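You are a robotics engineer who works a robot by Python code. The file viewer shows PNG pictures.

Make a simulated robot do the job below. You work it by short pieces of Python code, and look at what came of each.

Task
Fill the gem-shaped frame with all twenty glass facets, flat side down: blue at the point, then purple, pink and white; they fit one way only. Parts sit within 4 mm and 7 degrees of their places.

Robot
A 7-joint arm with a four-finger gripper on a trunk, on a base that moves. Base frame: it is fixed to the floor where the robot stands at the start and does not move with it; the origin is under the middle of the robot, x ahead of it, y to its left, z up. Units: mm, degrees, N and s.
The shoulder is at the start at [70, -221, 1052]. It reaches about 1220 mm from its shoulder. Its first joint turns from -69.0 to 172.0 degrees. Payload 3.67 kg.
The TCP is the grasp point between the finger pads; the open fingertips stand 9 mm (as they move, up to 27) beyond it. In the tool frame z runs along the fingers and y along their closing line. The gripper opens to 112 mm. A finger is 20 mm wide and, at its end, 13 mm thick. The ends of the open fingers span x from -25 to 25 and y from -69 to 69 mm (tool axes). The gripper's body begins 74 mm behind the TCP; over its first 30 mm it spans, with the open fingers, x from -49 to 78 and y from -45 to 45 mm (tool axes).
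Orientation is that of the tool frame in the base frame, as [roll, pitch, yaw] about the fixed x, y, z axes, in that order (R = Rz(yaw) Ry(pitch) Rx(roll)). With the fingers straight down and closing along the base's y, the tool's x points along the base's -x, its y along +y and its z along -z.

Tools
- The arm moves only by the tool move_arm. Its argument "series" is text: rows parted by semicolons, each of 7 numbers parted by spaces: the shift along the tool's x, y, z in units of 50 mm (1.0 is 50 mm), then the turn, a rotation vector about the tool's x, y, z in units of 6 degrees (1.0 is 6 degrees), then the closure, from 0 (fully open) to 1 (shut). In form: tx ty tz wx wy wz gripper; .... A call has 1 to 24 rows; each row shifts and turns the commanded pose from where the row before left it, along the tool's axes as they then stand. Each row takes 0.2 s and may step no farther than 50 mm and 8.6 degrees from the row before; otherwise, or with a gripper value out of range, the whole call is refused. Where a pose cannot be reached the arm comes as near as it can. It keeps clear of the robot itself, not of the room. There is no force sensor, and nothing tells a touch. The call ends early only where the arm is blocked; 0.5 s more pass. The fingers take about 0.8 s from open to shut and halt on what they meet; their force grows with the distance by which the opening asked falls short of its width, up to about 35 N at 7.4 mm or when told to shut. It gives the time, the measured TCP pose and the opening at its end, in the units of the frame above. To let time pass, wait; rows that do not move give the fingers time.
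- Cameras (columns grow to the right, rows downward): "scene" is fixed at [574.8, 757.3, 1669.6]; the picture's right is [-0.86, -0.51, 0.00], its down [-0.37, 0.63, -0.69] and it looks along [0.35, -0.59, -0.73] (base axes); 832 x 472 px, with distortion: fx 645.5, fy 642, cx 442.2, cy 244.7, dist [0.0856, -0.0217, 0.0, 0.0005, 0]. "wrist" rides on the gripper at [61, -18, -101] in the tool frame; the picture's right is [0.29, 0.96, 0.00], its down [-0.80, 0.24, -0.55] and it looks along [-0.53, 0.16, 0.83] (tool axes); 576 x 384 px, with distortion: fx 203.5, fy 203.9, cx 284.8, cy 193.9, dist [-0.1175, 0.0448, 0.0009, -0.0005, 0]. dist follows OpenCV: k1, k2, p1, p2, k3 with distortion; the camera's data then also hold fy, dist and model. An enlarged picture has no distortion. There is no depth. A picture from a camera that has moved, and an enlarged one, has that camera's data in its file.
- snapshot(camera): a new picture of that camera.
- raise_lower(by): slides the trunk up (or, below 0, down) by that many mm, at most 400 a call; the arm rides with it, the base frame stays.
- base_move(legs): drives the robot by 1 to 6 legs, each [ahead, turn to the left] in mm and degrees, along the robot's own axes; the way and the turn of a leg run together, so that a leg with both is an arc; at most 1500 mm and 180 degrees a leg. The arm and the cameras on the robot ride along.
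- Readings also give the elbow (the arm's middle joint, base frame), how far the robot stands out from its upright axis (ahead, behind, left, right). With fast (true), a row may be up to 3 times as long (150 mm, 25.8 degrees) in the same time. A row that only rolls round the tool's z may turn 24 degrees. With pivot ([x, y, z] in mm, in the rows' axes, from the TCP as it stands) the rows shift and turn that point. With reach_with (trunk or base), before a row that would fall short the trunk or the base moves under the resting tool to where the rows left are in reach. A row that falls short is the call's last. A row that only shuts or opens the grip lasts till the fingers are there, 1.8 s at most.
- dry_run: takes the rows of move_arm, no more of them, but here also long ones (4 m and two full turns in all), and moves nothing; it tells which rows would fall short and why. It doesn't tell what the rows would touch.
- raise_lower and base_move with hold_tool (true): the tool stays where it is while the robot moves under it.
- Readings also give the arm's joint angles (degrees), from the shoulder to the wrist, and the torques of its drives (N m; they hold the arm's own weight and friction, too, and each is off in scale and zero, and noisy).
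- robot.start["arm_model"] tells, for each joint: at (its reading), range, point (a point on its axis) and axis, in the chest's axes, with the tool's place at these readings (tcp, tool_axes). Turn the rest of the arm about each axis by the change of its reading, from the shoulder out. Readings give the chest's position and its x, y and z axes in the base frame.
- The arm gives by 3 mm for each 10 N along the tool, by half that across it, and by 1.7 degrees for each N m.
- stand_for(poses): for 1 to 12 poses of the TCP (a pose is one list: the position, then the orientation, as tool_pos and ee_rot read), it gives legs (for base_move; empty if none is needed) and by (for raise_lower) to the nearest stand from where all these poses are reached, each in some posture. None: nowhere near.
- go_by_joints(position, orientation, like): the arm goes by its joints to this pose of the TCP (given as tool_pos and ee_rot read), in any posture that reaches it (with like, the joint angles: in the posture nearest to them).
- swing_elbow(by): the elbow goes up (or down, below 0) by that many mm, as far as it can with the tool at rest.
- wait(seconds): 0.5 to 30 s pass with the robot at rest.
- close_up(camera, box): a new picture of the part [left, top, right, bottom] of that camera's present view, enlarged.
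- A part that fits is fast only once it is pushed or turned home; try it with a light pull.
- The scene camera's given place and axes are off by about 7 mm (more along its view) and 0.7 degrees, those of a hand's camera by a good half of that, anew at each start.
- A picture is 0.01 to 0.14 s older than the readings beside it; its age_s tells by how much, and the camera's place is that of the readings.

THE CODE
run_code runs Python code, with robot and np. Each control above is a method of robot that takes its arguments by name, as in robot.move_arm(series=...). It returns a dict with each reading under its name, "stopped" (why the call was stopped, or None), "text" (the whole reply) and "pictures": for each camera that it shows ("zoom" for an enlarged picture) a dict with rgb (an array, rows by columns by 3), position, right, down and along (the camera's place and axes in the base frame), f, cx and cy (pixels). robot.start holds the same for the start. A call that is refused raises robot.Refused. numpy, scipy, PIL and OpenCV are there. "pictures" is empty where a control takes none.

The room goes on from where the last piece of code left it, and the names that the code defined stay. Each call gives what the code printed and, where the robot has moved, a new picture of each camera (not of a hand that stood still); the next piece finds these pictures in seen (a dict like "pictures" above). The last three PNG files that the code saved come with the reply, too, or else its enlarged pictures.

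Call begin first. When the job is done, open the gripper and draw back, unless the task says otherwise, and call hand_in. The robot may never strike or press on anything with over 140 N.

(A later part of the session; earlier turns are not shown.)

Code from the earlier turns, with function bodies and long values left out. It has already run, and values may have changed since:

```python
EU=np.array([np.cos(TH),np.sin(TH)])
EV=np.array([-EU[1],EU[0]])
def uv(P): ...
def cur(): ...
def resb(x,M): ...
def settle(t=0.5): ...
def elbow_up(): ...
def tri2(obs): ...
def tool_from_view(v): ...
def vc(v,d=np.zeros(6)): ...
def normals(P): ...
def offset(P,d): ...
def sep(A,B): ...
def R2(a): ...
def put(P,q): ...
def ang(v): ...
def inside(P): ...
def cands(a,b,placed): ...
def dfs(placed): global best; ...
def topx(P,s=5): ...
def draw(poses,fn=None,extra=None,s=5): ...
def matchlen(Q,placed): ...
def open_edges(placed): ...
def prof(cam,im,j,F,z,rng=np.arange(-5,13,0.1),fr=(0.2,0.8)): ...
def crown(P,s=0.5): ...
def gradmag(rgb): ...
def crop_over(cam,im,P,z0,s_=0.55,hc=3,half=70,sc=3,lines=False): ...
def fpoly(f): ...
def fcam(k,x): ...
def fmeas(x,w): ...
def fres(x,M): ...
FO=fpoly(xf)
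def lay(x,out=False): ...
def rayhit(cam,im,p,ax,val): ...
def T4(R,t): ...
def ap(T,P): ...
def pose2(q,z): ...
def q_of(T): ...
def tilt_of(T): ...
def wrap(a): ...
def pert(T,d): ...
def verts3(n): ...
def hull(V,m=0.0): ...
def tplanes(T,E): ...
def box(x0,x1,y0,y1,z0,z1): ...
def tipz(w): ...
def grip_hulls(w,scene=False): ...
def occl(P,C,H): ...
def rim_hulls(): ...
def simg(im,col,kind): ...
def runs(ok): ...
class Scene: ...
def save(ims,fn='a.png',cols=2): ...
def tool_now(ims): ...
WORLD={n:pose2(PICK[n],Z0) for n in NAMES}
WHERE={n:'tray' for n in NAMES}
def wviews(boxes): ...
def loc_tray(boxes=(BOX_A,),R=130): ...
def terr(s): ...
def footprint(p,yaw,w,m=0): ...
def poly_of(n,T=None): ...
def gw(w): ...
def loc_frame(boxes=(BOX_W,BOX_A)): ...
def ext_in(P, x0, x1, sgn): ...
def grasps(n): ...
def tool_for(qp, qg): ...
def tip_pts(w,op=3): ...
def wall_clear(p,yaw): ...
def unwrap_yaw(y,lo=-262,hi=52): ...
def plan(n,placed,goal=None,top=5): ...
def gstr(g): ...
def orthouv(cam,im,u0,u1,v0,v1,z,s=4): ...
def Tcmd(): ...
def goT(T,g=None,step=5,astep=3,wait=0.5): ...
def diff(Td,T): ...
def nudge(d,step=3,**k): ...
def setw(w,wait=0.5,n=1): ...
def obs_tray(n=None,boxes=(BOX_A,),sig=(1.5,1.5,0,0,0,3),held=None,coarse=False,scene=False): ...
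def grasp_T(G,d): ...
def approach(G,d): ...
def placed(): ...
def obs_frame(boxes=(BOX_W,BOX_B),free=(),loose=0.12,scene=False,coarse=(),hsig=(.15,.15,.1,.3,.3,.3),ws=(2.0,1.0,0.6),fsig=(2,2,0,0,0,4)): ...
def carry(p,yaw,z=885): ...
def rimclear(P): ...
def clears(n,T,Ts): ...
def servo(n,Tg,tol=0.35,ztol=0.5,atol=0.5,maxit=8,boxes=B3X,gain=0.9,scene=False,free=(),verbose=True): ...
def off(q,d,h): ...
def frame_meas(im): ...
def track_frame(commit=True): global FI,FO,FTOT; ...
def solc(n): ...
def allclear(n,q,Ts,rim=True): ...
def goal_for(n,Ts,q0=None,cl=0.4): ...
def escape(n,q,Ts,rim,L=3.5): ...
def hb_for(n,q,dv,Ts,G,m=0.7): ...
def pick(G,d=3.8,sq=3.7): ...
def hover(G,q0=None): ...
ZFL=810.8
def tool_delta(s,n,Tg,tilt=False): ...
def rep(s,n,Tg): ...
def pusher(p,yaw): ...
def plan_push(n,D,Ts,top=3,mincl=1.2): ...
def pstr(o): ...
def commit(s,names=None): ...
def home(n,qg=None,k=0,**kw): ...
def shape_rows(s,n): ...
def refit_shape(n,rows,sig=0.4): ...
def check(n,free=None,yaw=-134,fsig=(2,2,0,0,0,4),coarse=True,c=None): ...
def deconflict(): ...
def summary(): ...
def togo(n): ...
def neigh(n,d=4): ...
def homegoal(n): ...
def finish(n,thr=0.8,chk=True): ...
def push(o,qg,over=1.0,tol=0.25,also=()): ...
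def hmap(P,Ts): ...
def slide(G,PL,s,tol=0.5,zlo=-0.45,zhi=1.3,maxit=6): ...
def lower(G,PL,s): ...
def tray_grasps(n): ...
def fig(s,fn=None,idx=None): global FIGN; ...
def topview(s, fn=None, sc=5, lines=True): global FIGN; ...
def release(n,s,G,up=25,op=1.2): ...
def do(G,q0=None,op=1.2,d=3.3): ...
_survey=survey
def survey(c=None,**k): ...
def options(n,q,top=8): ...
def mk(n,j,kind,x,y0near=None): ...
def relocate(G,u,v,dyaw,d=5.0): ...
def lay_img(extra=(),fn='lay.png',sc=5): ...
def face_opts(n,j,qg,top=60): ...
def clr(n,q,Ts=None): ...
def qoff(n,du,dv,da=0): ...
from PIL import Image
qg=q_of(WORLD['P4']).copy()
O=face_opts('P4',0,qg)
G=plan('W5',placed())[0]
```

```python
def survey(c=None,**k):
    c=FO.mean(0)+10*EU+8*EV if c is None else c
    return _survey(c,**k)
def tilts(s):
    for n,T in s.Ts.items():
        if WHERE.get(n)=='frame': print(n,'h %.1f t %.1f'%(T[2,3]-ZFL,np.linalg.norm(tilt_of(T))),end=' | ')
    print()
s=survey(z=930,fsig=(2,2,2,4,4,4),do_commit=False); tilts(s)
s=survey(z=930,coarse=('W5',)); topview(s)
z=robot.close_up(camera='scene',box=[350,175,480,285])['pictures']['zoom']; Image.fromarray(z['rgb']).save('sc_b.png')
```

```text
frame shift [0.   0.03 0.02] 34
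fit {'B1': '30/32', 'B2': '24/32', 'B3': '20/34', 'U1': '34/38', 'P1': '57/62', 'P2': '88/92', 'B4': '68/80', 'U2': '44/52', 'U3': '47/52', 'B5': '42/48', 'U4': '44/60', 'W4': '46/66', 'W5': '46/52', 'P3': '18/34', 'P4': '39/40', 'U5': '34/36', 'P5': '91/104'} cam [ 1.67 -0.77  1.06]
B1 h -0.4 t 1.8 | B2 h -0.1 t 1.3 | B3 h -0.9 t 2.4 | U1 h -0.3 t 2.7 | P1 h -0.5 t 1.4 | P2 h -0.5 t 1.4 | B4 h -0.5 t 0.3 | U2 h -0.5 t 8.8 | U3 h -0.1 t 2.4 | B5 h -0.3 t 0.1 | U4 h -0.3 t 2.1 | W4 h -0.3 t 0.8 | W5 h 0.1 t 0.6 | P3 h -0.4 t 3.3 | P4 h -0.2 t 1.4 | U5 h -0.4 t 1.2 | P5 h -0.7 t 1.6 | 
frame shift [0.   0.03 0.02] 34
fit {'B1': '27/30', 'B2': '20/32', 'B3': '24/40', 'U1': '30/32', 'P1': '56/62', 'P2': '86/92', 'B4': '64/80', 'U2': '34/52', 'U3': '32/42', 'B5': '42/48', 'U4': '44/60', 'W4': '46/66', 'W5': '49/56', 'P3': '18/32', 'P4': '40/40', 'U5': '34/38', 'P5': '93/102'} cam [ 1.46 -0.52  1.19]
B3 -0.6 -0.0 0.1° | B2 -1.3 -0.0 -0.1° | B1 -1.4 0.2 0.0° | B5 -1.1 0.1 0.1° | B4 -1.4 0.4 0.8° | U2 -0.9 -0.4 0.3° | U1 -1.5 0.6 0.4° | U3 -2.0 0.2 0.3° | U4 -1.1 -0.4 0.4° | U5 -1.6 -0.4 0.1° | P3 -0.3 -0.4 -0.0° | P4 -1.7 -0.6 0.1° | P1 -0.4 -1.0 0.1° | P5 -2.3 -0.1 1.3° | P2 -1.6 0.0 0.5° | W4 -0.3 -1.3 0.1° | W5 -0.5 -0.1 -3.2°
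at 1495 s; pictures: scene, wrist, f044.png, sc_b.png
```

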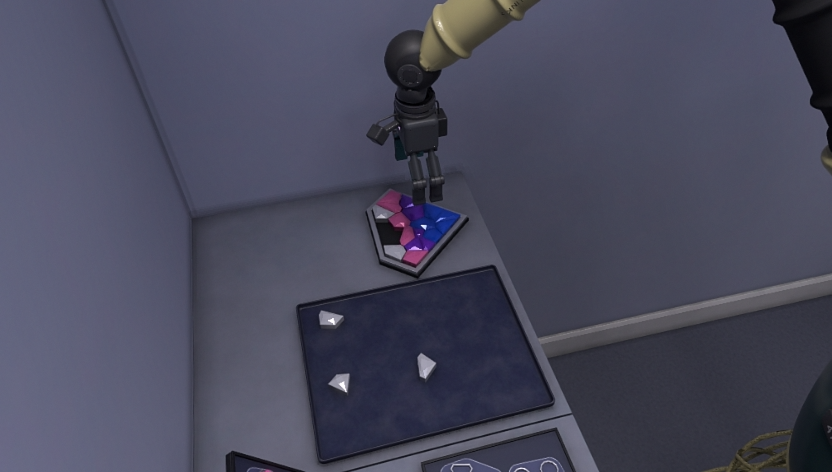

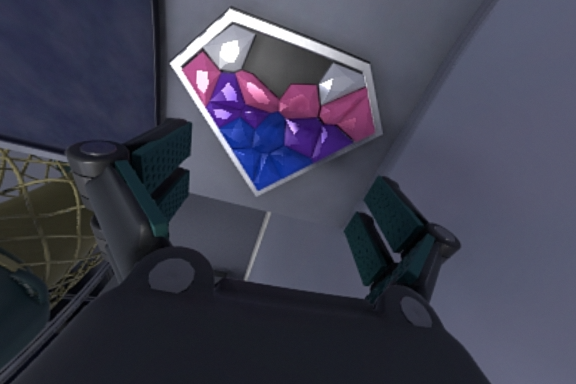

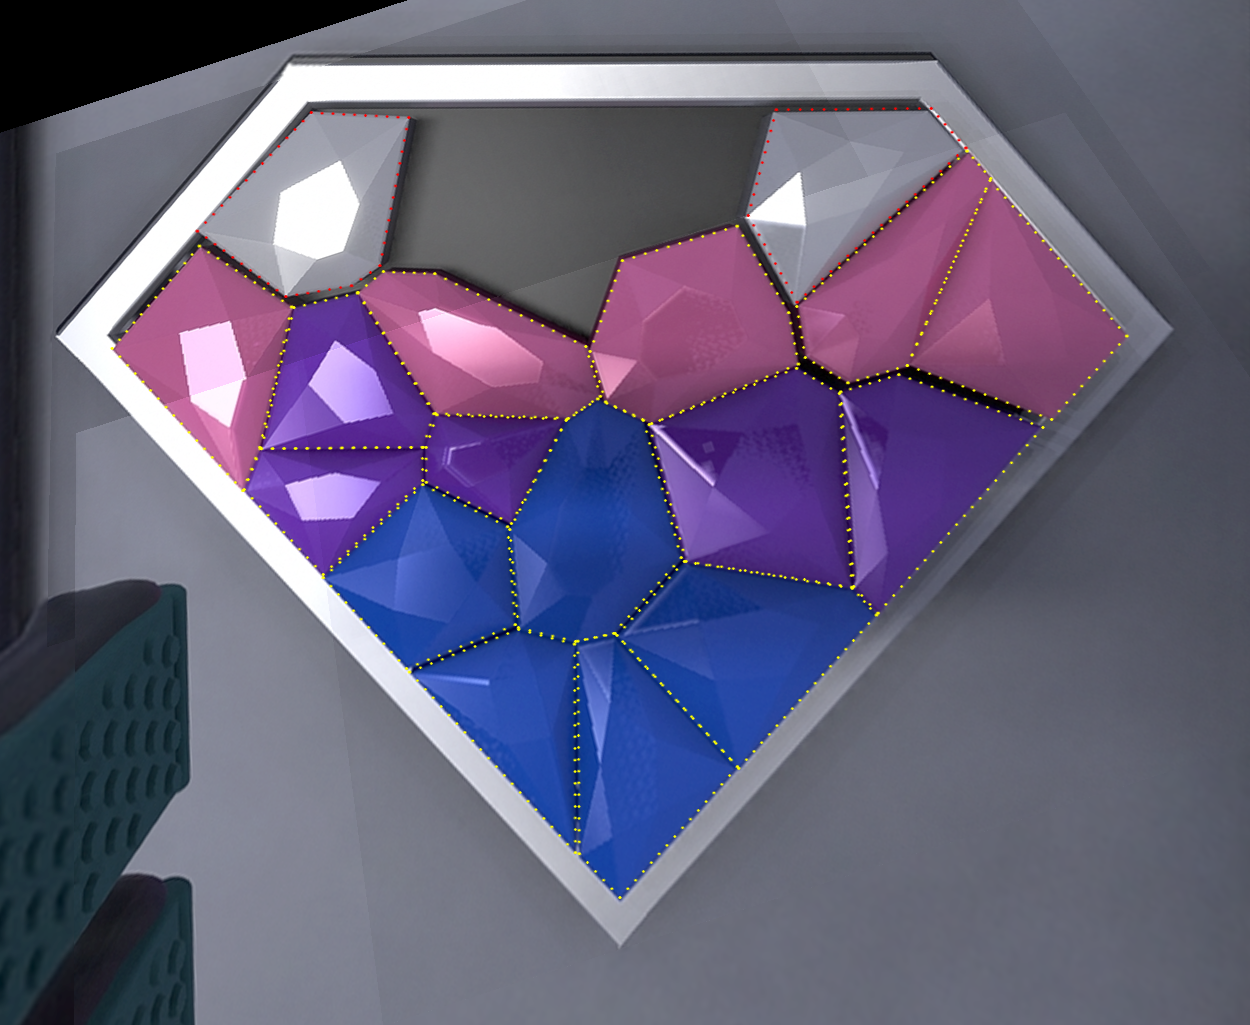

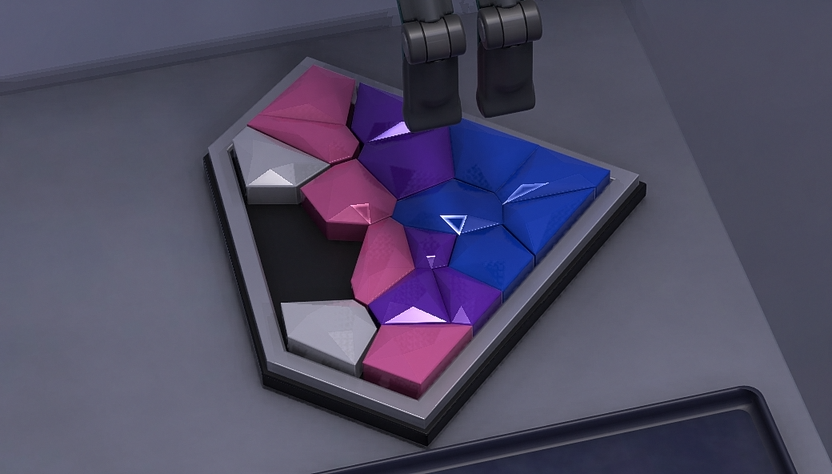

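```python
for du,dv in [(-1,0.8),(-0.8,1.0),(-0.9,0.9)]: print(du,dv,clr('W5',qoff('W5',du,dv)))
qg=qoff('W5',-0.85,0.85)
O=face_opts('W5',3,qg); [print(i,pstr(o),uv(o['p'][None])) for i,o in enumerate(O[:8])]
lay_img(list(pusher(O[0]['p'],O[0]['yaw'])),fn='lay5.png')
```

```text
-1 0.8 {'P2': 1.7, 'P4': 0.43, 'U5': 1.61, 'r2': 1.79, 'r3': 0.69}
-0.8 1.0 {'P2': 1.98, 'P4': 0.49, 'U5': 1.85, 'r2': 1.59, 'r3': 0.41}
-0.9 0.9 {'P2': 1.84, 'P4': 0.46, 'U5': 1.73, 'r2': 1.69, 'r3': 0.55}
0 W5 edge 3 face -y yaw -142 lever -5.6 clear 3.4 L 2.0 ang 0 cost -1.8 [[ 832.83 -695.79]]
1 W5 edge 3 face -y yaw -142 lever -3.6 clear 5.4 L 2.0 ang 0 cost -1.8 [[ 834.82 -696.06]]
2 W5 edge 3 face -y yaw -142 lever -7.6 clear 1.4 L 2.0 ang 0 cost -0.8 [[ 830.85 -695.52]]
3 W5 edge 3 face -y yaw -142 lever -1.6 clear 6.0 L 2.0 ang 0 cost -0.8 [[ 836.8  -696.33]]
4 W5 edge 3 face -y yaw -142 lever 0.4 clear 6.0 L 2.0 ang 0 cost 0.6 [[ 838.78 -696.6 ]]
5 W5 edge 3 face -y yaw -142 lever 2.4 clear 6.0 L 2.0 ang 0 cost 2.0 [[ 840.76 -696.88]]
6 W5 edge 3 face -y yaw -142 lever 4.4 clear 6.0 L 2.0 ang 0 cost 3.4 [[ 842.74 -697.15]]
7 W5 edge 3 face -y yaw -142 lever 6.4 clear 6.0 L 2.0 ang 0 cost 4.8 [[ 844.72 -697.42]]
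at 1495 s; pictures: lay5.png
```

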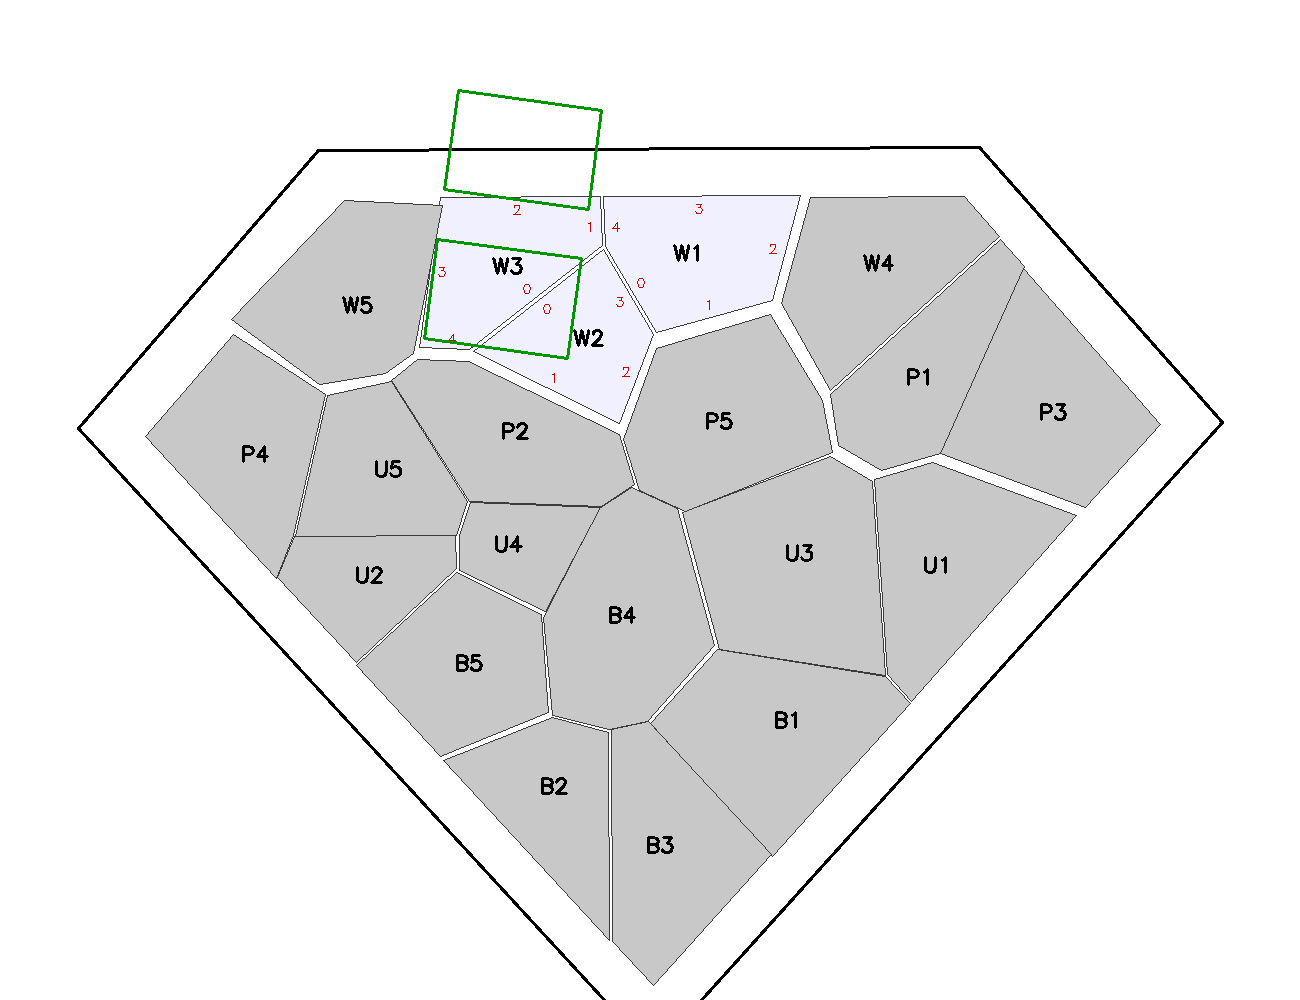

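```python
s=push(O[4],qg,over=0.4); s=survey(z=930,coarse=('W5',)); topview(s)
```

```text
push rem 1.1(h7.3) 0.8(h7.1) -0.1(h6.9)
frame shift [0.01 0.02 0.01] 34
fit {'B1': '34/38', 'B2': '22/32', 'B3': '24/40', 'U1': '44/50', 'P1': '60/68', 'P2': '81/92', 'B4': '70/80', 'U2': '37/54', 'U3': '35/42', 'B5': '42/48', 'U4': '44/60', 'W4': '50/66', 'W5': '48/56', 'P3': '20/34', 'P4': '40/40', 'U5': '41/50', 'P5': '98/108'} cam [ 1.7  -0.15  0.43]
B3 -0.7 0.1 0.1° | B2 -1.3 -0.1 -0.1° | B1 -1.5 0.3 -0.0° | B5 -1.1 0.1 0.2° | B4 -1.4 0.5 0.9° | U2 -0.9 -0.4 0.3° | U1 -1.6 0.6 0.5° | U3 -2.0 0.4 -0.1° | U4 -1.1 -0.3 0.4° | U5 -1.6 -0.4 0.2° | P3 -0.3 -0.4 0.0° | P4 -1.7 -0.6 0.1° | P1 -0.5 -1.0 0.1° | P5 -2.3 -0.1 1.0° | P2 -1.7 0.0 0.5° | W4 -0.4 -1.3 0.2° | W5 -0.3 0.9 -0.6°
at 1519 s; pictures: scene, wrist, f045.png
```

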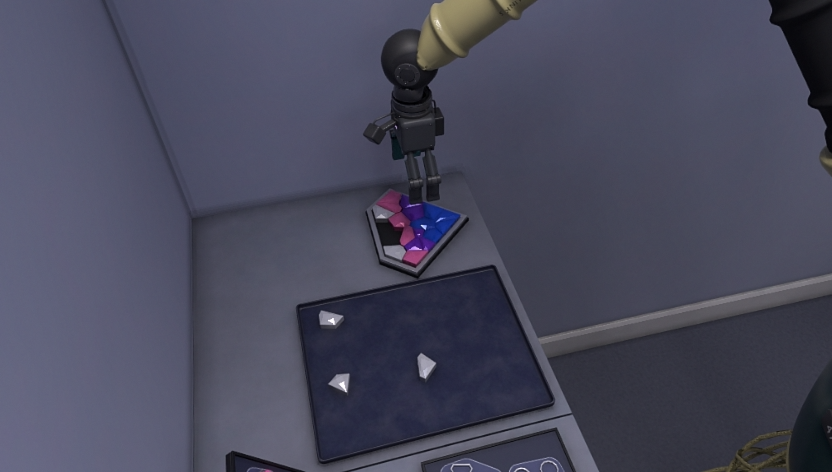

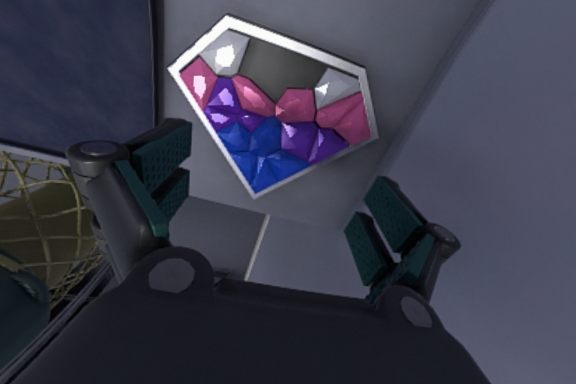

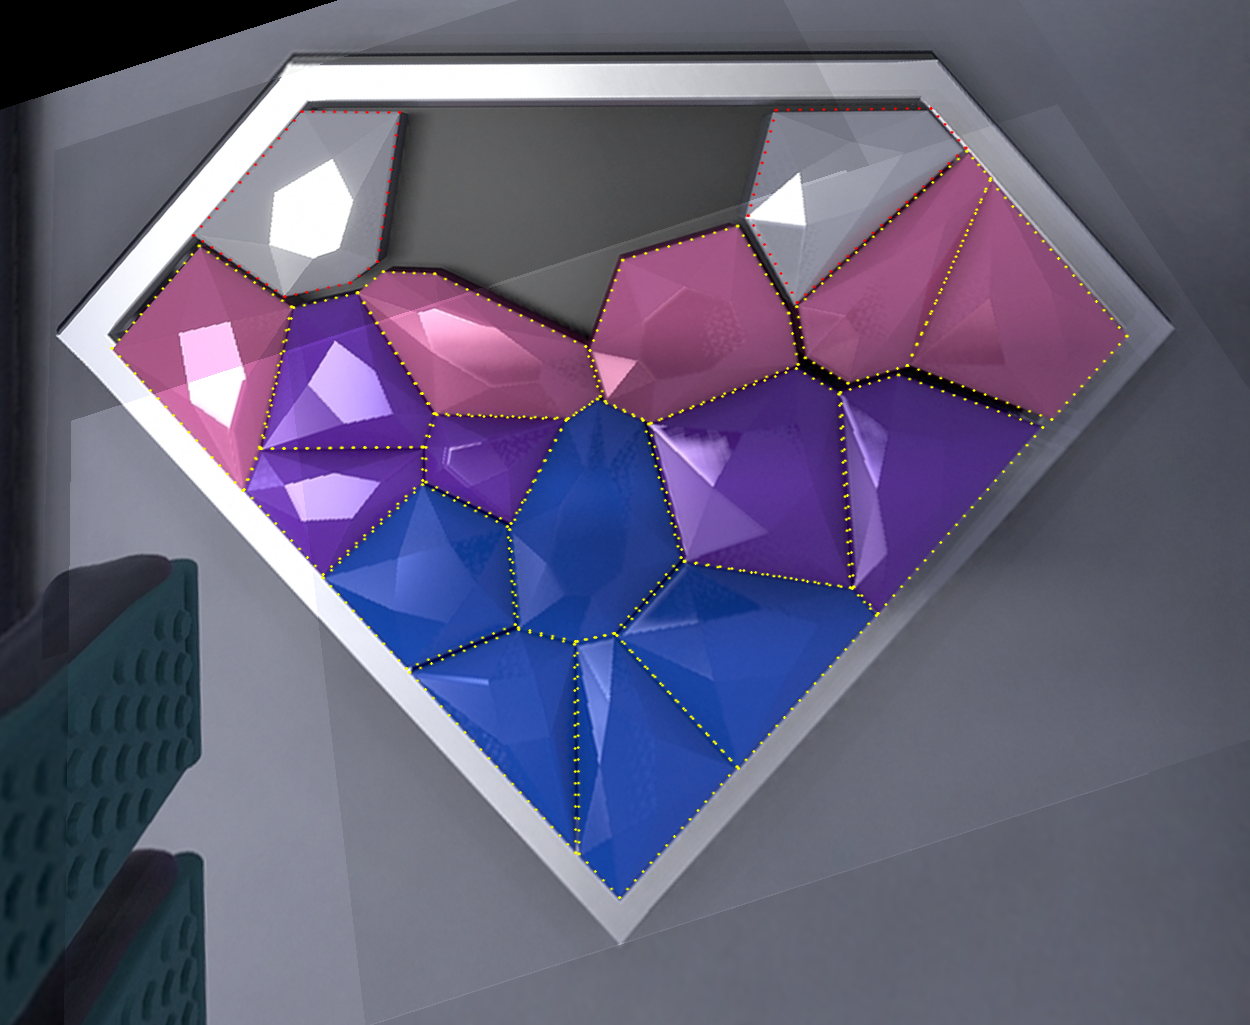

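```python
for du,dv in [(-1,-0.8),(-1.2,-1.0),(-1.2,-1.3),(-1.5,-1.0)]: print(du,dv,clr('W1',qoff('W1',du,dv)))
L=plan('W1',placed(),top=8); [print(gstr(g)) for g in L]
G=[g for g in L if abs(g['y1']+104)<3][0]; p1,y1=tool_for(qoff('W1',-1.2,-1.0),G['q']); lay_img(list(footprint(p1,y1,G['w'])),fn='lay6.png')
```

```text
-1 -0.8 {'W4': 0.91, 'P5': 1.48, 'r2': 1.74}
-1.2 -1.0 {'W4': 0.67, 'P5': 1.24, 'r2': 1.94}
-1.2 -1.3 {'W4': 0.38, 'P5': 1.16, 'r2': 1.94}
-1.5 -1.0 {'W4': 0.59, 'P5': 0.95, 'r2': 2.24}
W1 e0 slot w32.3 m8.8 x-2 com1 span20 | yaw -46->-284 wall44 tray6.1 tip15.9 cost1.0
W1 e0 slot w32.3 m8.8 x2 com1 span20 | yaw -226->-104 wall70 tray6.1 tip15.9 cost1.0
W1 e3 pad w27.1 m10.3 x0 com9 span39 | yaw -166->-44 wall80 tray6.4 tip15.9 cost4.0
W1 e3 pad w27.1 m10.3 x-0 com9 span39 | yaw 14->-224 wall37 tray6.4 tip15.9 cost4.0
W1 e0 pad w38.7 m8.8 x14 com1 span19 | yaw -46->-284 wall50 tray5.3 tip15.9 cost4.0
W1 e0 pad w38.7 m8.8 x-14 com1 span19 | yaw -226->-104 wall76 tray5.3 tip15.9 cost4.0
W1 e3 pad w27.1 m10.3 x2 com9 span39 | yaw -166->-44 wall78 tray8.1 tip15.9 cost4.2
W1 e3 pad w27.1 m10.3 x-2 com9 span39 | yaw 14->-224 wall35 tray8.1 tip15.9 cost4.2
at 1519 s; pictures: lay6.png
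```

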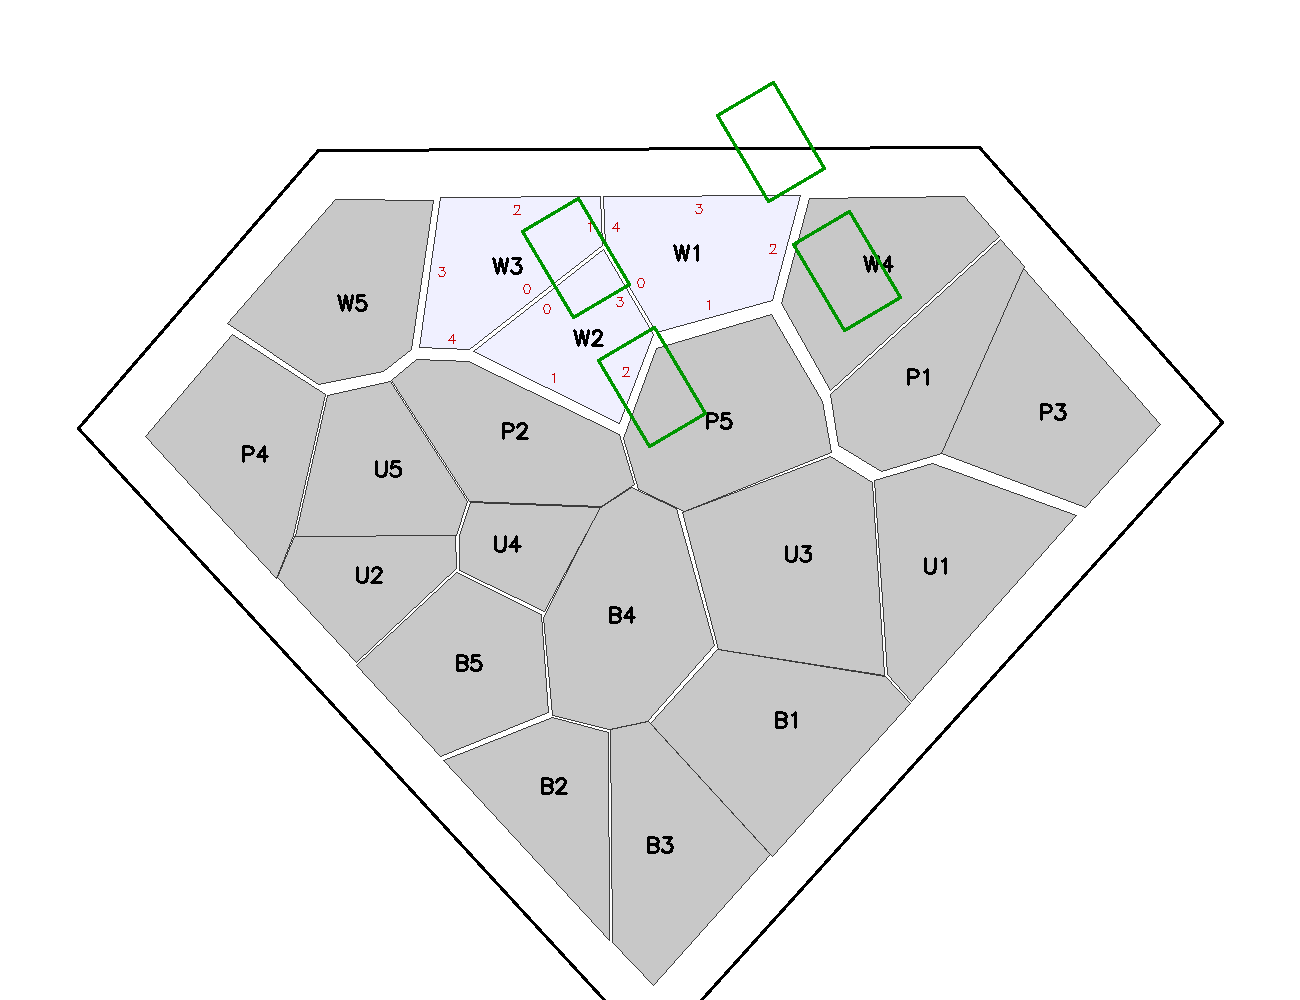

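```python
s=do(G,q0=qoff('W1',-1.2,-0.8))
```

```text
W1 e0 slot w32.3 m8.8 x2 com1 span20 | yaw -226->-104 wall70 tray6.1 tip15.9 cost1.0
frame shift [-0.07  0.04  0.01] 35
seen W1 (14, 14, 14) [ 0.53  0.06 -0.02]
 above [  0.17   0.07 -12.16   0.22   0.02  -0.  ]
gripped w 31.8 plan 32.3 shift [-1.09 -0.33 -0.01  0.04 -0.05 -0.26] depth 3.9 (22, 22, 24)
lifted [ 0.04 -0.02 -0.03 -0.51 -0.17 -0.15] (20, 20, 24) 31.8
goal off nominal uv [-1.2 -0.8] 0.0 {'W4': 0.86, 'P5': 1.29, 'r2': 1.94} hb 10.0 escape uv [3.39 0.87] 2.5
t 1556.9 pos [1105.4, 79.3, 864.9] rot [-180.0, 0.1, 77.2] w 31.8 q [138.0, 32.7, 8.0, 90.0, 141.8, 52.8, -39.0] elb uvz [ 437. -657.] 1354.2 err [1.5  1.07 0.93] [-0.17  0.14  0.63]
  e [-2.04 -1.03 -4.04 -0.52 -0.47 -0.55] h 21.0 {'W4': 2.47, 'r2': -3.82} 12 (22, 22, 32)
  e [-1.16  0.46  0.23 -0.1  -0.13 -0.09] h 16.8 {'W4': 1.63, 'r2': -1.97} 12 (20, 20, 32)
  e [-0.2  -0.57 -0.19 -0.12 -0.17 -0.08] h 17.2 {'W4': 2.99, 'r2': -2.03} 12 (20, 20, 32)
  e uv [ 0.33 -0.38] [ 0.07 -0.1  -0.15 -0.09] h 10.7 {'W4': 2.87, 'r2': -1.16} 12 (18, 18, 32)
  e uv [-0.02 -0.34] [-0.4  -0.08 -0.12 -0.11] h 10.4 {'W4': 1.22, 'P5': 1.43, 'r2': 1.88} 12 (18, 18, 32)
 opened to 33.2 from 31.8
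frame shift [0.   0.03 0.01] 34
fit {'W1': '43/46', 'B1': '35/38', 'B2': '22/32', 'B3': '24/40', 'U1': '49/56', 'P1': '59/78', 'P2': '78/82', 'B4': '70/80', 'U2': '38/54', 'U3': '33/42', 'B5': '42/48', 'U4': '44/60', 'W4': '52/58', 'W5': '43/50', 'P3': '26/38', 'P4': '39/40', 'U5': '34/38', 'P5': '79/86'} cam [ 1.23 -0.96  0.17]
B3 -0.7 0.1 0.1° | B2 -1.3 -0.0 -0.0° | B1 -1.5 0.3 0.0° | B5 -1.0 0.1 0.1° | B4 -1.4 0.5 0.9° | U2 -0.8 -0.4 0.2° | U1 -1.6 0.8 0.7° | U3 -2.0 0.4 0.2° | U4 -1.1 -0.3 0.4° | U5 -1.6 -0.3 0.1° | P3 -0.3 -0.5 -0.1° | P4 -1.7 -0.6 0.1° | P1 -0.5 -1.0 -0.0° | P5 -2.3 -0.0 1.3° | P2 -1.7 0.0 0.6° | W4 -1.0 -1.0 -0.1° | W5 -0.3 0.9 -0.6° | W1 0.6 -0.8 -0.4°
drop shift uv [ 1.79 -0.38] -0.5 left uv [-2.57  0.93]
at 1573 s; pictures: scene, wrist, r045.png, f046.png
```

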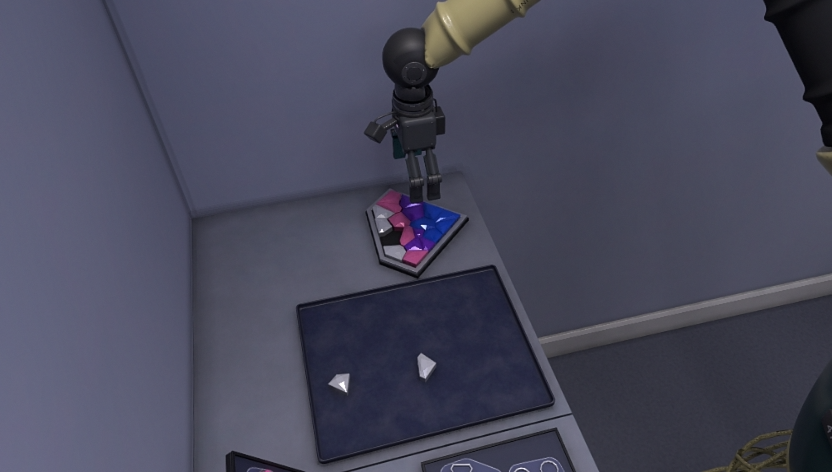

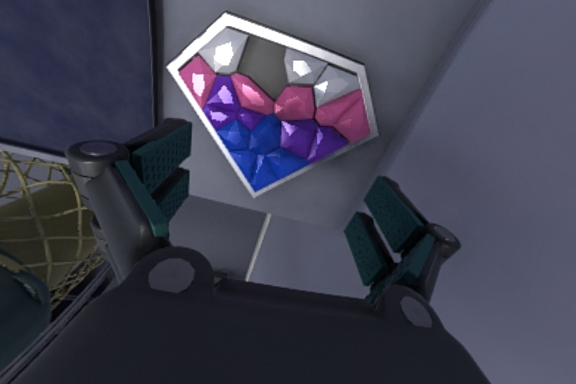

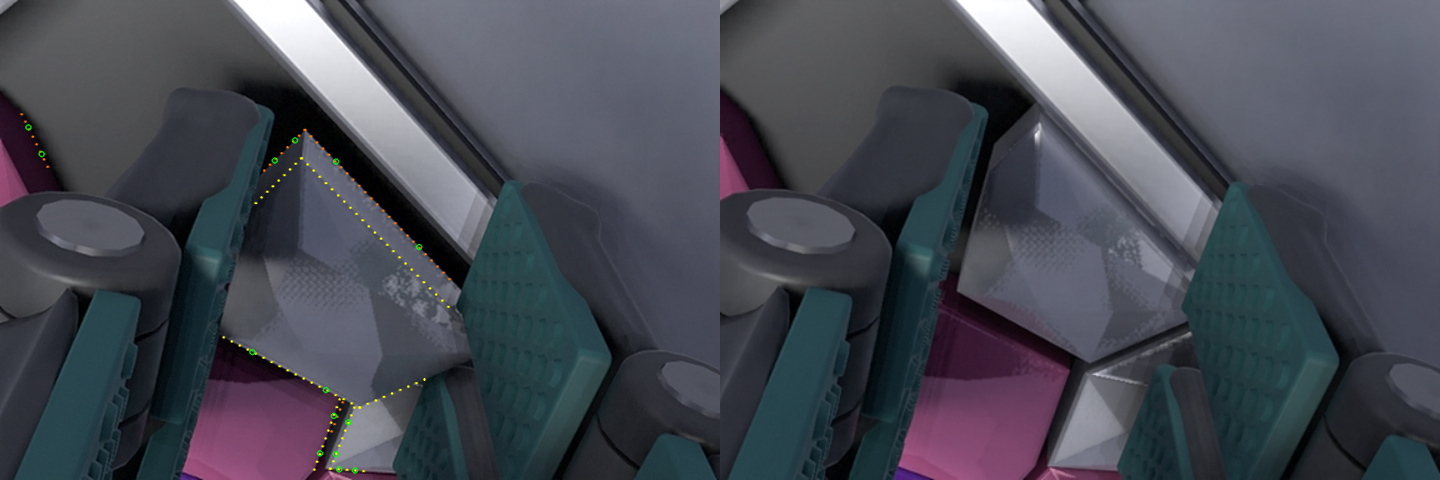

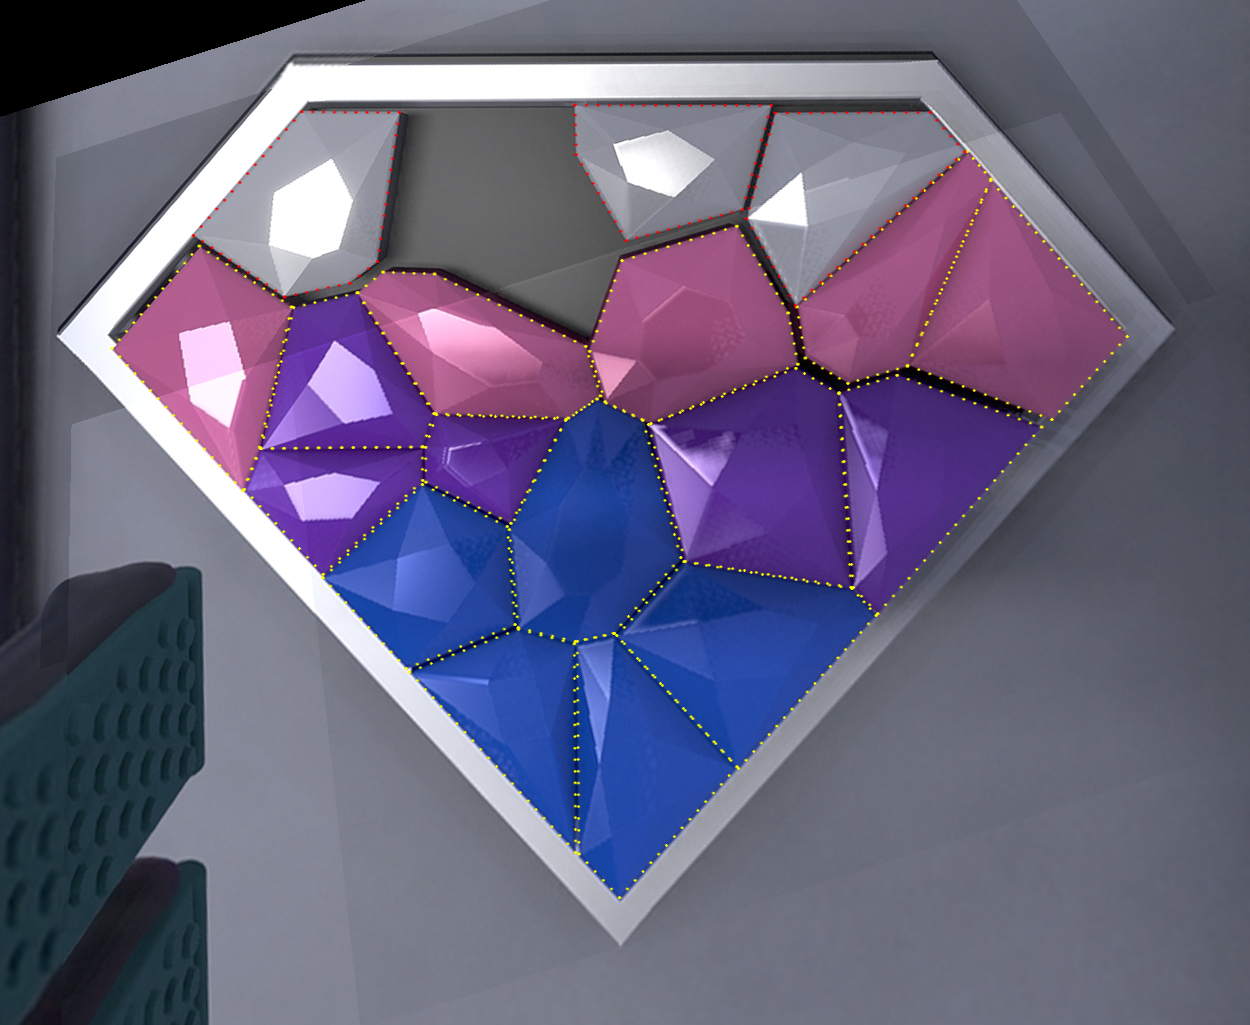

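```python
s=survey(z=930,fsig=(2,2,2,4,4,4),do_commit=False); tilts(s)
for du,dv in [(-1,0),(-1.2,0.2),(-1.5,0),(-1.3,-0.3)]: print(du,dv,clr('W2',qoff('W2',du,dv)))
L=plan('W2',placed(),top=8); [print(gstr(g)) for g in L]
z=robot.close_up(camera='scene',box=[350,175,480,285])['pictures']['zoom']; Image.fromarray(z['rgb']).save('sc_c.png')
```

```text
frame shift [0.01 0.03 0.01] 34
fit {'W1': '43/46', 'B1': '36/40', 'B2': '24/32', 'B3': '26/40', 'U1': '36/38', 'P1': '58/78', 'P2': '86/92', 'B4': '70/80', 'U2': '50/56', 'U3': '34/42', 'B5': '42/48', 'U4': '46/60', 'W4': '40/46', 'W5': '43/50', 'P3': '26/40', 'P4': '39/40', 'U5': '40/46', 'P5': '99/106'} cam [ 1.76 -1.33  0.05]
W1 h -0.2 t 1.6 | B1 h -0.3 t 1.6 | B2 h 0.0 t 1.1 | B3 h -0.8 t 2.1 | U1 h -0.3 t 2.4 | P1 h -0.5 t 0.5 | P2 h -0.5 t 1.2 | B4 h -0.4 t 0.5 | U2 h -0.3 t 8.2 | U3 h -0.2 t 1.5 | B5 h -0.2 t 0.2 | U4 h -0.3 t 2.3 | W4 h -0.3 t 1.3 | W5 h -0.0 t 1.1 | P3 h 0.4 t 4.6 | P4 h -0.1 t 1.4 | U5 h -0.4 t 1.4 | P5 h -0.5 t 2.1 | 
-1 0 {'W1': 2.18, 'P2': 1.1, 'P5': 1.06}
-1.2 0.2 {'W1': 2.45, 'P2': 0.84, 'P5': 1.17}
-1.5 0 {'W1': 2.43, 'P2': 0.65, 'P5': 0.88}
-1.3 -0.3 {'W1': 2.07, 'P2': 0.96, 'P5': 0.67}
W2 e1 slot w24.8 m14.4 x1 com4 span33 | yaw -240->-251 wall52 tray5.0 tip15.9 cost1.2
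W2 e1 slot w24.8 m14.4 x-1 com4 span33 | yaw -60->-71 wall100 tray5.0 tip15.9 cost1.2
W2 e0 slot w24.7 m14.2 x-1 com4 span33 | yaw 5->-6 wall98 tray6.0 tip15.9 cost1.3
W2 e0 slot w24.7 m14.2 x1 com4 span33 | yaw -175->-186 wall76 tray6.0 tip15.9 cost1.3
W2 e1 pad w29.8 m14.4 x-4 com4 span33 | yaw -240->-251 wall47 tray6.4 tip15.9 cost3.1
W2 e1 pad w29.8 m14.4 x4 com4 span33 | yaw -60->-71 wall94 tray6.4 tip15.9 cost3.1
W2 e0 pad w29.4 m14.2 x4 com4 span33 | yaw 5->-6 wall93 tray5.2 tip15.9 cost3.1
W2 e0 pad w29.4 m14.2 x-4 com4 span33 | yaw -175->-186 wall70 tray5.2 tip15.9 cost3.1
at 1574 s; pictures: scene, wrist, sc_c.png
```

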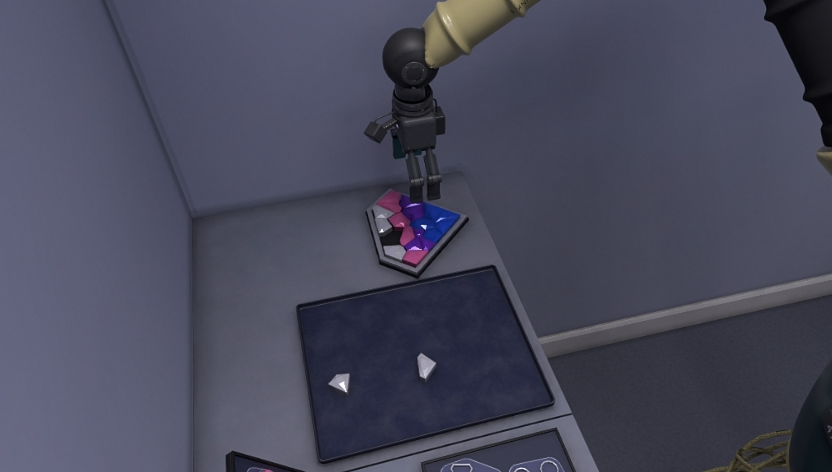

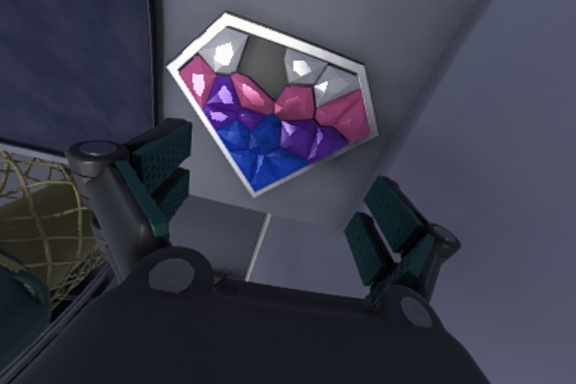

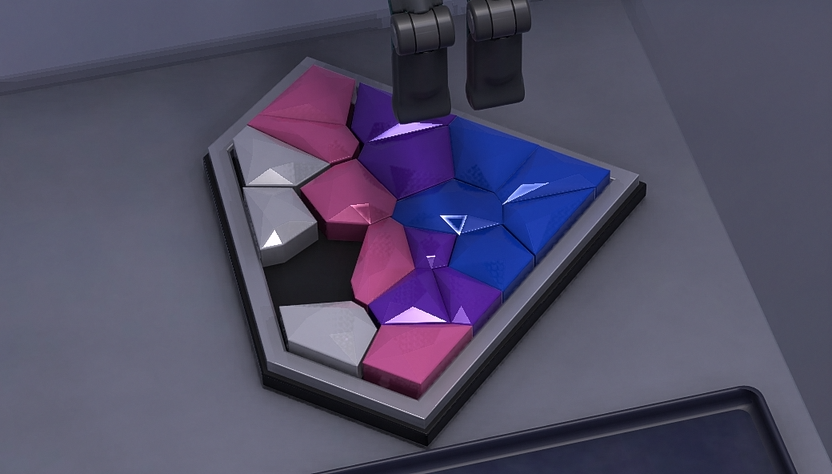

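```python
G=[g for g in L if abs(g['y1']+71)<3 and g['kind']=='slot'][0]; s=do(G,q0=qoff('W2',-1.4,-0.1))
```

```text
W2 e1 slot w24.8 m14.4 x-1 com4 span33 | yaw -60->-71 wall100 tray5.0 tip15.9 cost1.2
frame shift [-0.03  0.04  0.04] 10
seen W2 (8, 8, 8) [ 0.38 -0.11  0.02]
 above [  0.03   0.18 -10.08  -0.09   0.18  -0.28]
gripped w 25.0 plan 24.8 shift [-0.13 -0.53 -0.   -0.2  -0.03  0.57] depth 2.7 (16, 16, 16)
lifted [-0.05 -0.03  0.05 -0.08 -1.06 -0.06] (16, 16, 16) 25.0
goal off nominal uv [-1.4 -0.1] 0.0 {'W1': 2.3, 'P2': 0.79, 'P5': 0.82} hb 8.8 escape uv [2.89 1.98] 2.5
t 1602.2 pos [1075.1, 88.8, 866.1] rot [-179.9, 0.3, 109.9] w 25.0 q [140.3, 31.3, 6.9, 94.7, 141.7, 50.6, -69.2] elb uvz [ 431. -646.] 1373.4 err [1.86 2.46 1.62] [-0.32 -0.01  0.88]
  e [-2.35 -1.97 -4.54  0.93 -0.24 -0.82] h 21.5 {'W1': 0.66} 26 (14, 14, 16)
  e [-0.45  0.13 -0.13  0.12 -0.08  0.01] h 17.1 {'W1': 2.08, 'P2': 2.94} 26 (15, 16, 16)
  e uv [ 1.03 -0.14] [ 0.48 -0.02 -0.08  0.01] h 9.1 {'P2': 1.53} 26 (14, 14, 16)
  e uv [-0.93 -0.67] [-1.54  0.01 -0.13  0.01] h 10.3 {'W1': 2.41, 'P2': 1.33, 'P5': 1.75} 27 (16, 16, 16)
  e uv [-0.05  0.29] [-0.1  -0.05 -0.2   0.01] h 8.9 {'W1': 2.03, 'P2': 0.99, 'P5': 0.54} 27 (16, 16, 16)
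 opened to 26.6 from 25.0
frame shift [0.   0.03 0.01] 34
fit {'W1': '41/46', 'B1': '36/38', 'B2': '22/32', 'B3': '24/40', 'U1': '40/46', 'P1': '59/76', 'P2': '69/72', 'B4': '70/80', 'U2': '38/54', 'U3': '33/42', 'W2': '39/42', 'B5': '42/48', 'U4': '44/60', 'W4': '52/58', 'W5': '43/50', 'P3': '18/28', 'P4': '40/40', 'U5': '34/38', 'P5': '70/76'} cam [ 1.34 -0.2   0.4 ]
B3 -0.8 0.0 0.3° | B2 -1.3 -0.0 -0.0° | B1 -1.5 0.3 -0.0° | B5 -1.0 0.1 0.1° | B4 -1.4 0.5 1.0° | U2 -0.9 -0.4 0.4° | U1 -1.5 0.7 0.5° | U3 -2.0 0.3 0.1° | U4 -1.1 -0.3 0.3° | U5 -1.5 -0.3 0.1° | P3 -0.3 -0.4 -0.0° | P4 -1.6 -0.6 0.0° | P1 -0.5 -1.0 0.0° | P5 -2.3 -0.2 1.2° | P2 -1.6 0.0 0.6° | W4 -1.0 -1.0 -0.2° | W5 -0.3 0.9 -0.7° | W2 -1.9 0.5 0.7° | W1 0.6 -0.9 -0.4°
drop shift uv [-0.59  0.87] 0.7 left uv [ 0.18 -0.65]
at 1619 s; pictures: scene, wrist, r046.png, f047.png
```

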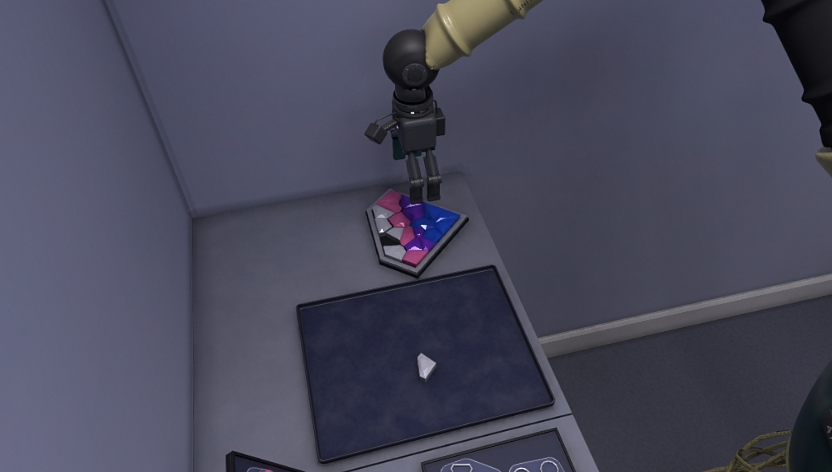

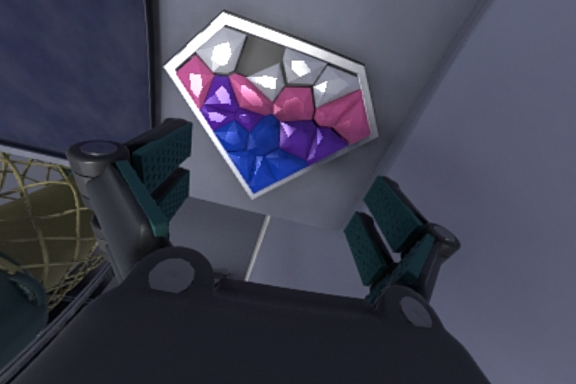

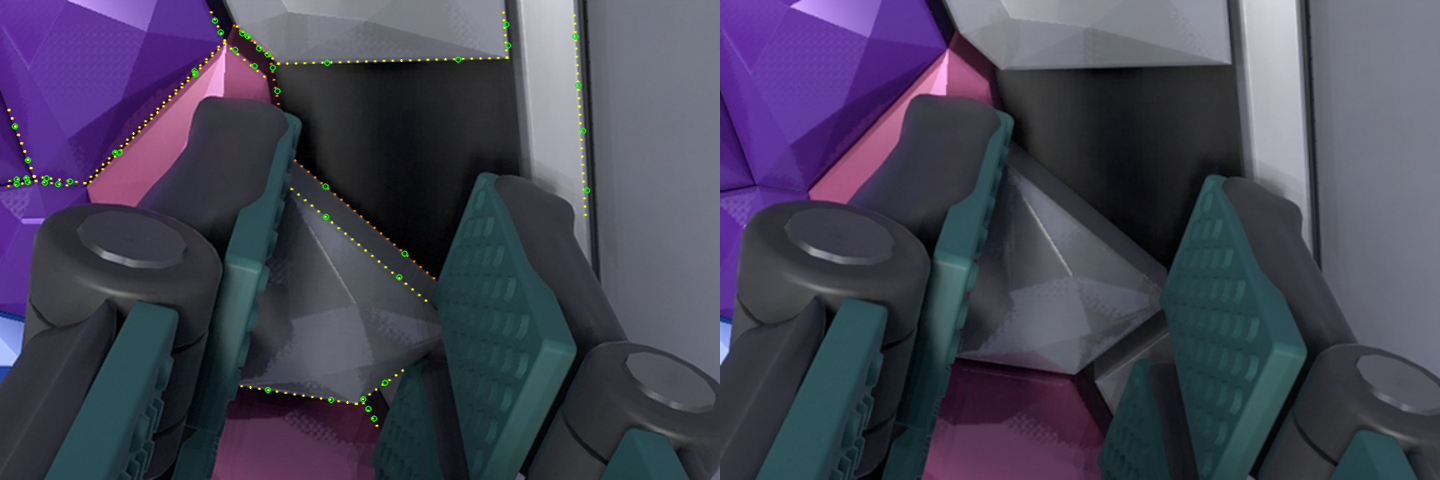

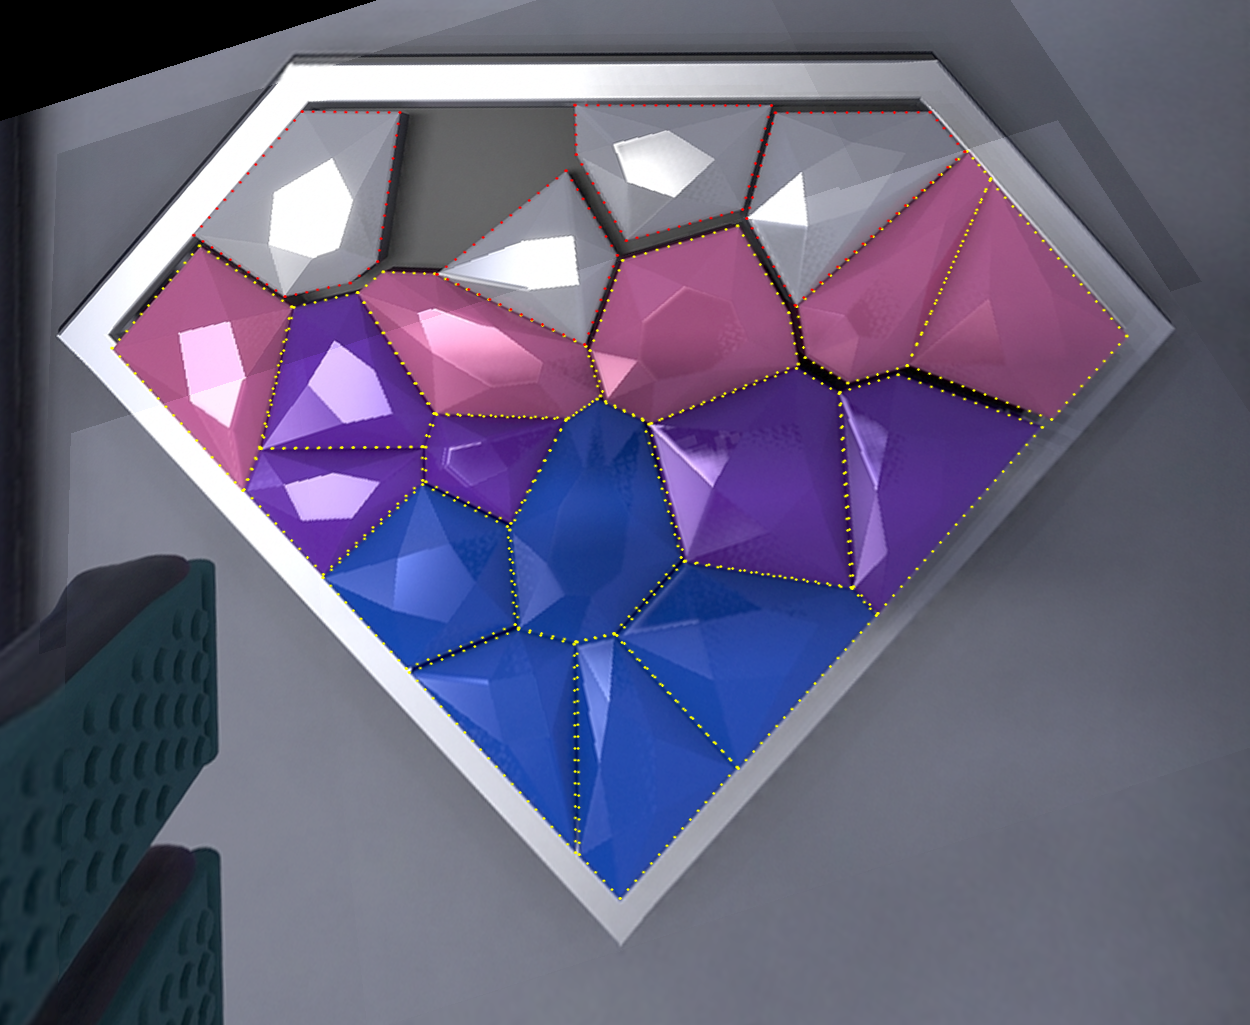

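```python
for du,dv in [(-0.8,0),(-1.2,0.2),(-1.2,0),(-1.5,0.2)]: print(du,dv,clr('W3',qoff('W3',du,dv)))
L=plan('W3',placed(),top=8); [print(gstr(g)) for g in L]
```

```text
-0.8 0 {'W1': 1.6, 'P2': 1.65, 'W2': 1.12, 'W5': 1.36, 'r2': 1.53}
-1.2 0.2 {'W1': 1.81, 'P2': 1.25, 'W2': 0.93, 'W5': 1.23, 'r2': 1.93}
-1.2 0 {'W1': 1.61, 'P2': 1.26, 'W2': 0.81, 'W5': 1.42, 'r2': 1.93}
-1.5 0.2 {'W1': 1.83, 'P2': 0.95, 'W2': 0.69, 'W5': 1.27, 'r2': 2.23}
W3 e0 slot w23.2 m14.1 x1 com2 span34 | yaw -51->-186 wall93 tray20.0 tip15.9 cost0.6
W3 e0 slot w23.2 m14.1 x-1 com2 span34 | yaw -231->-6 wall116 tray20.0 tip15.9 cost0.6
W3 e0 pad w27.5 m14.1 x-6 com2 span34 | yaw -51->-186 wall89 tray20.0 tip15.9 cost2.7
W3 e0 pad w27.5 m14.1 x6 com2 span34 | yaw -231->-6 wall111 tray20.0 tip15.9 cost2.7
W3 e0 pad w27.5 m14.1 x-8 com2 span34 | yaw -51->-186 wall87 tray20.0 tip15.9 cost2.9
W3 e0 pad w27.5 m14.1 x8 com2 span34 | yaw -231->-6 wall110 tray20.0 tip15.9 cost2.9
W3 e0 pad w27.5 m13.2 x-10 com2 span33 | yaw -51->-186 wall86 tray20.0 tip15.9 cost3.2
W3 e0 pad w27.5 m13.2 x10 com2 span33 | yaw -231->-6 wall108 tray20.0 tip15.9 cost3.2
at 1619 s; pictures: none, as the robot has not moved
```

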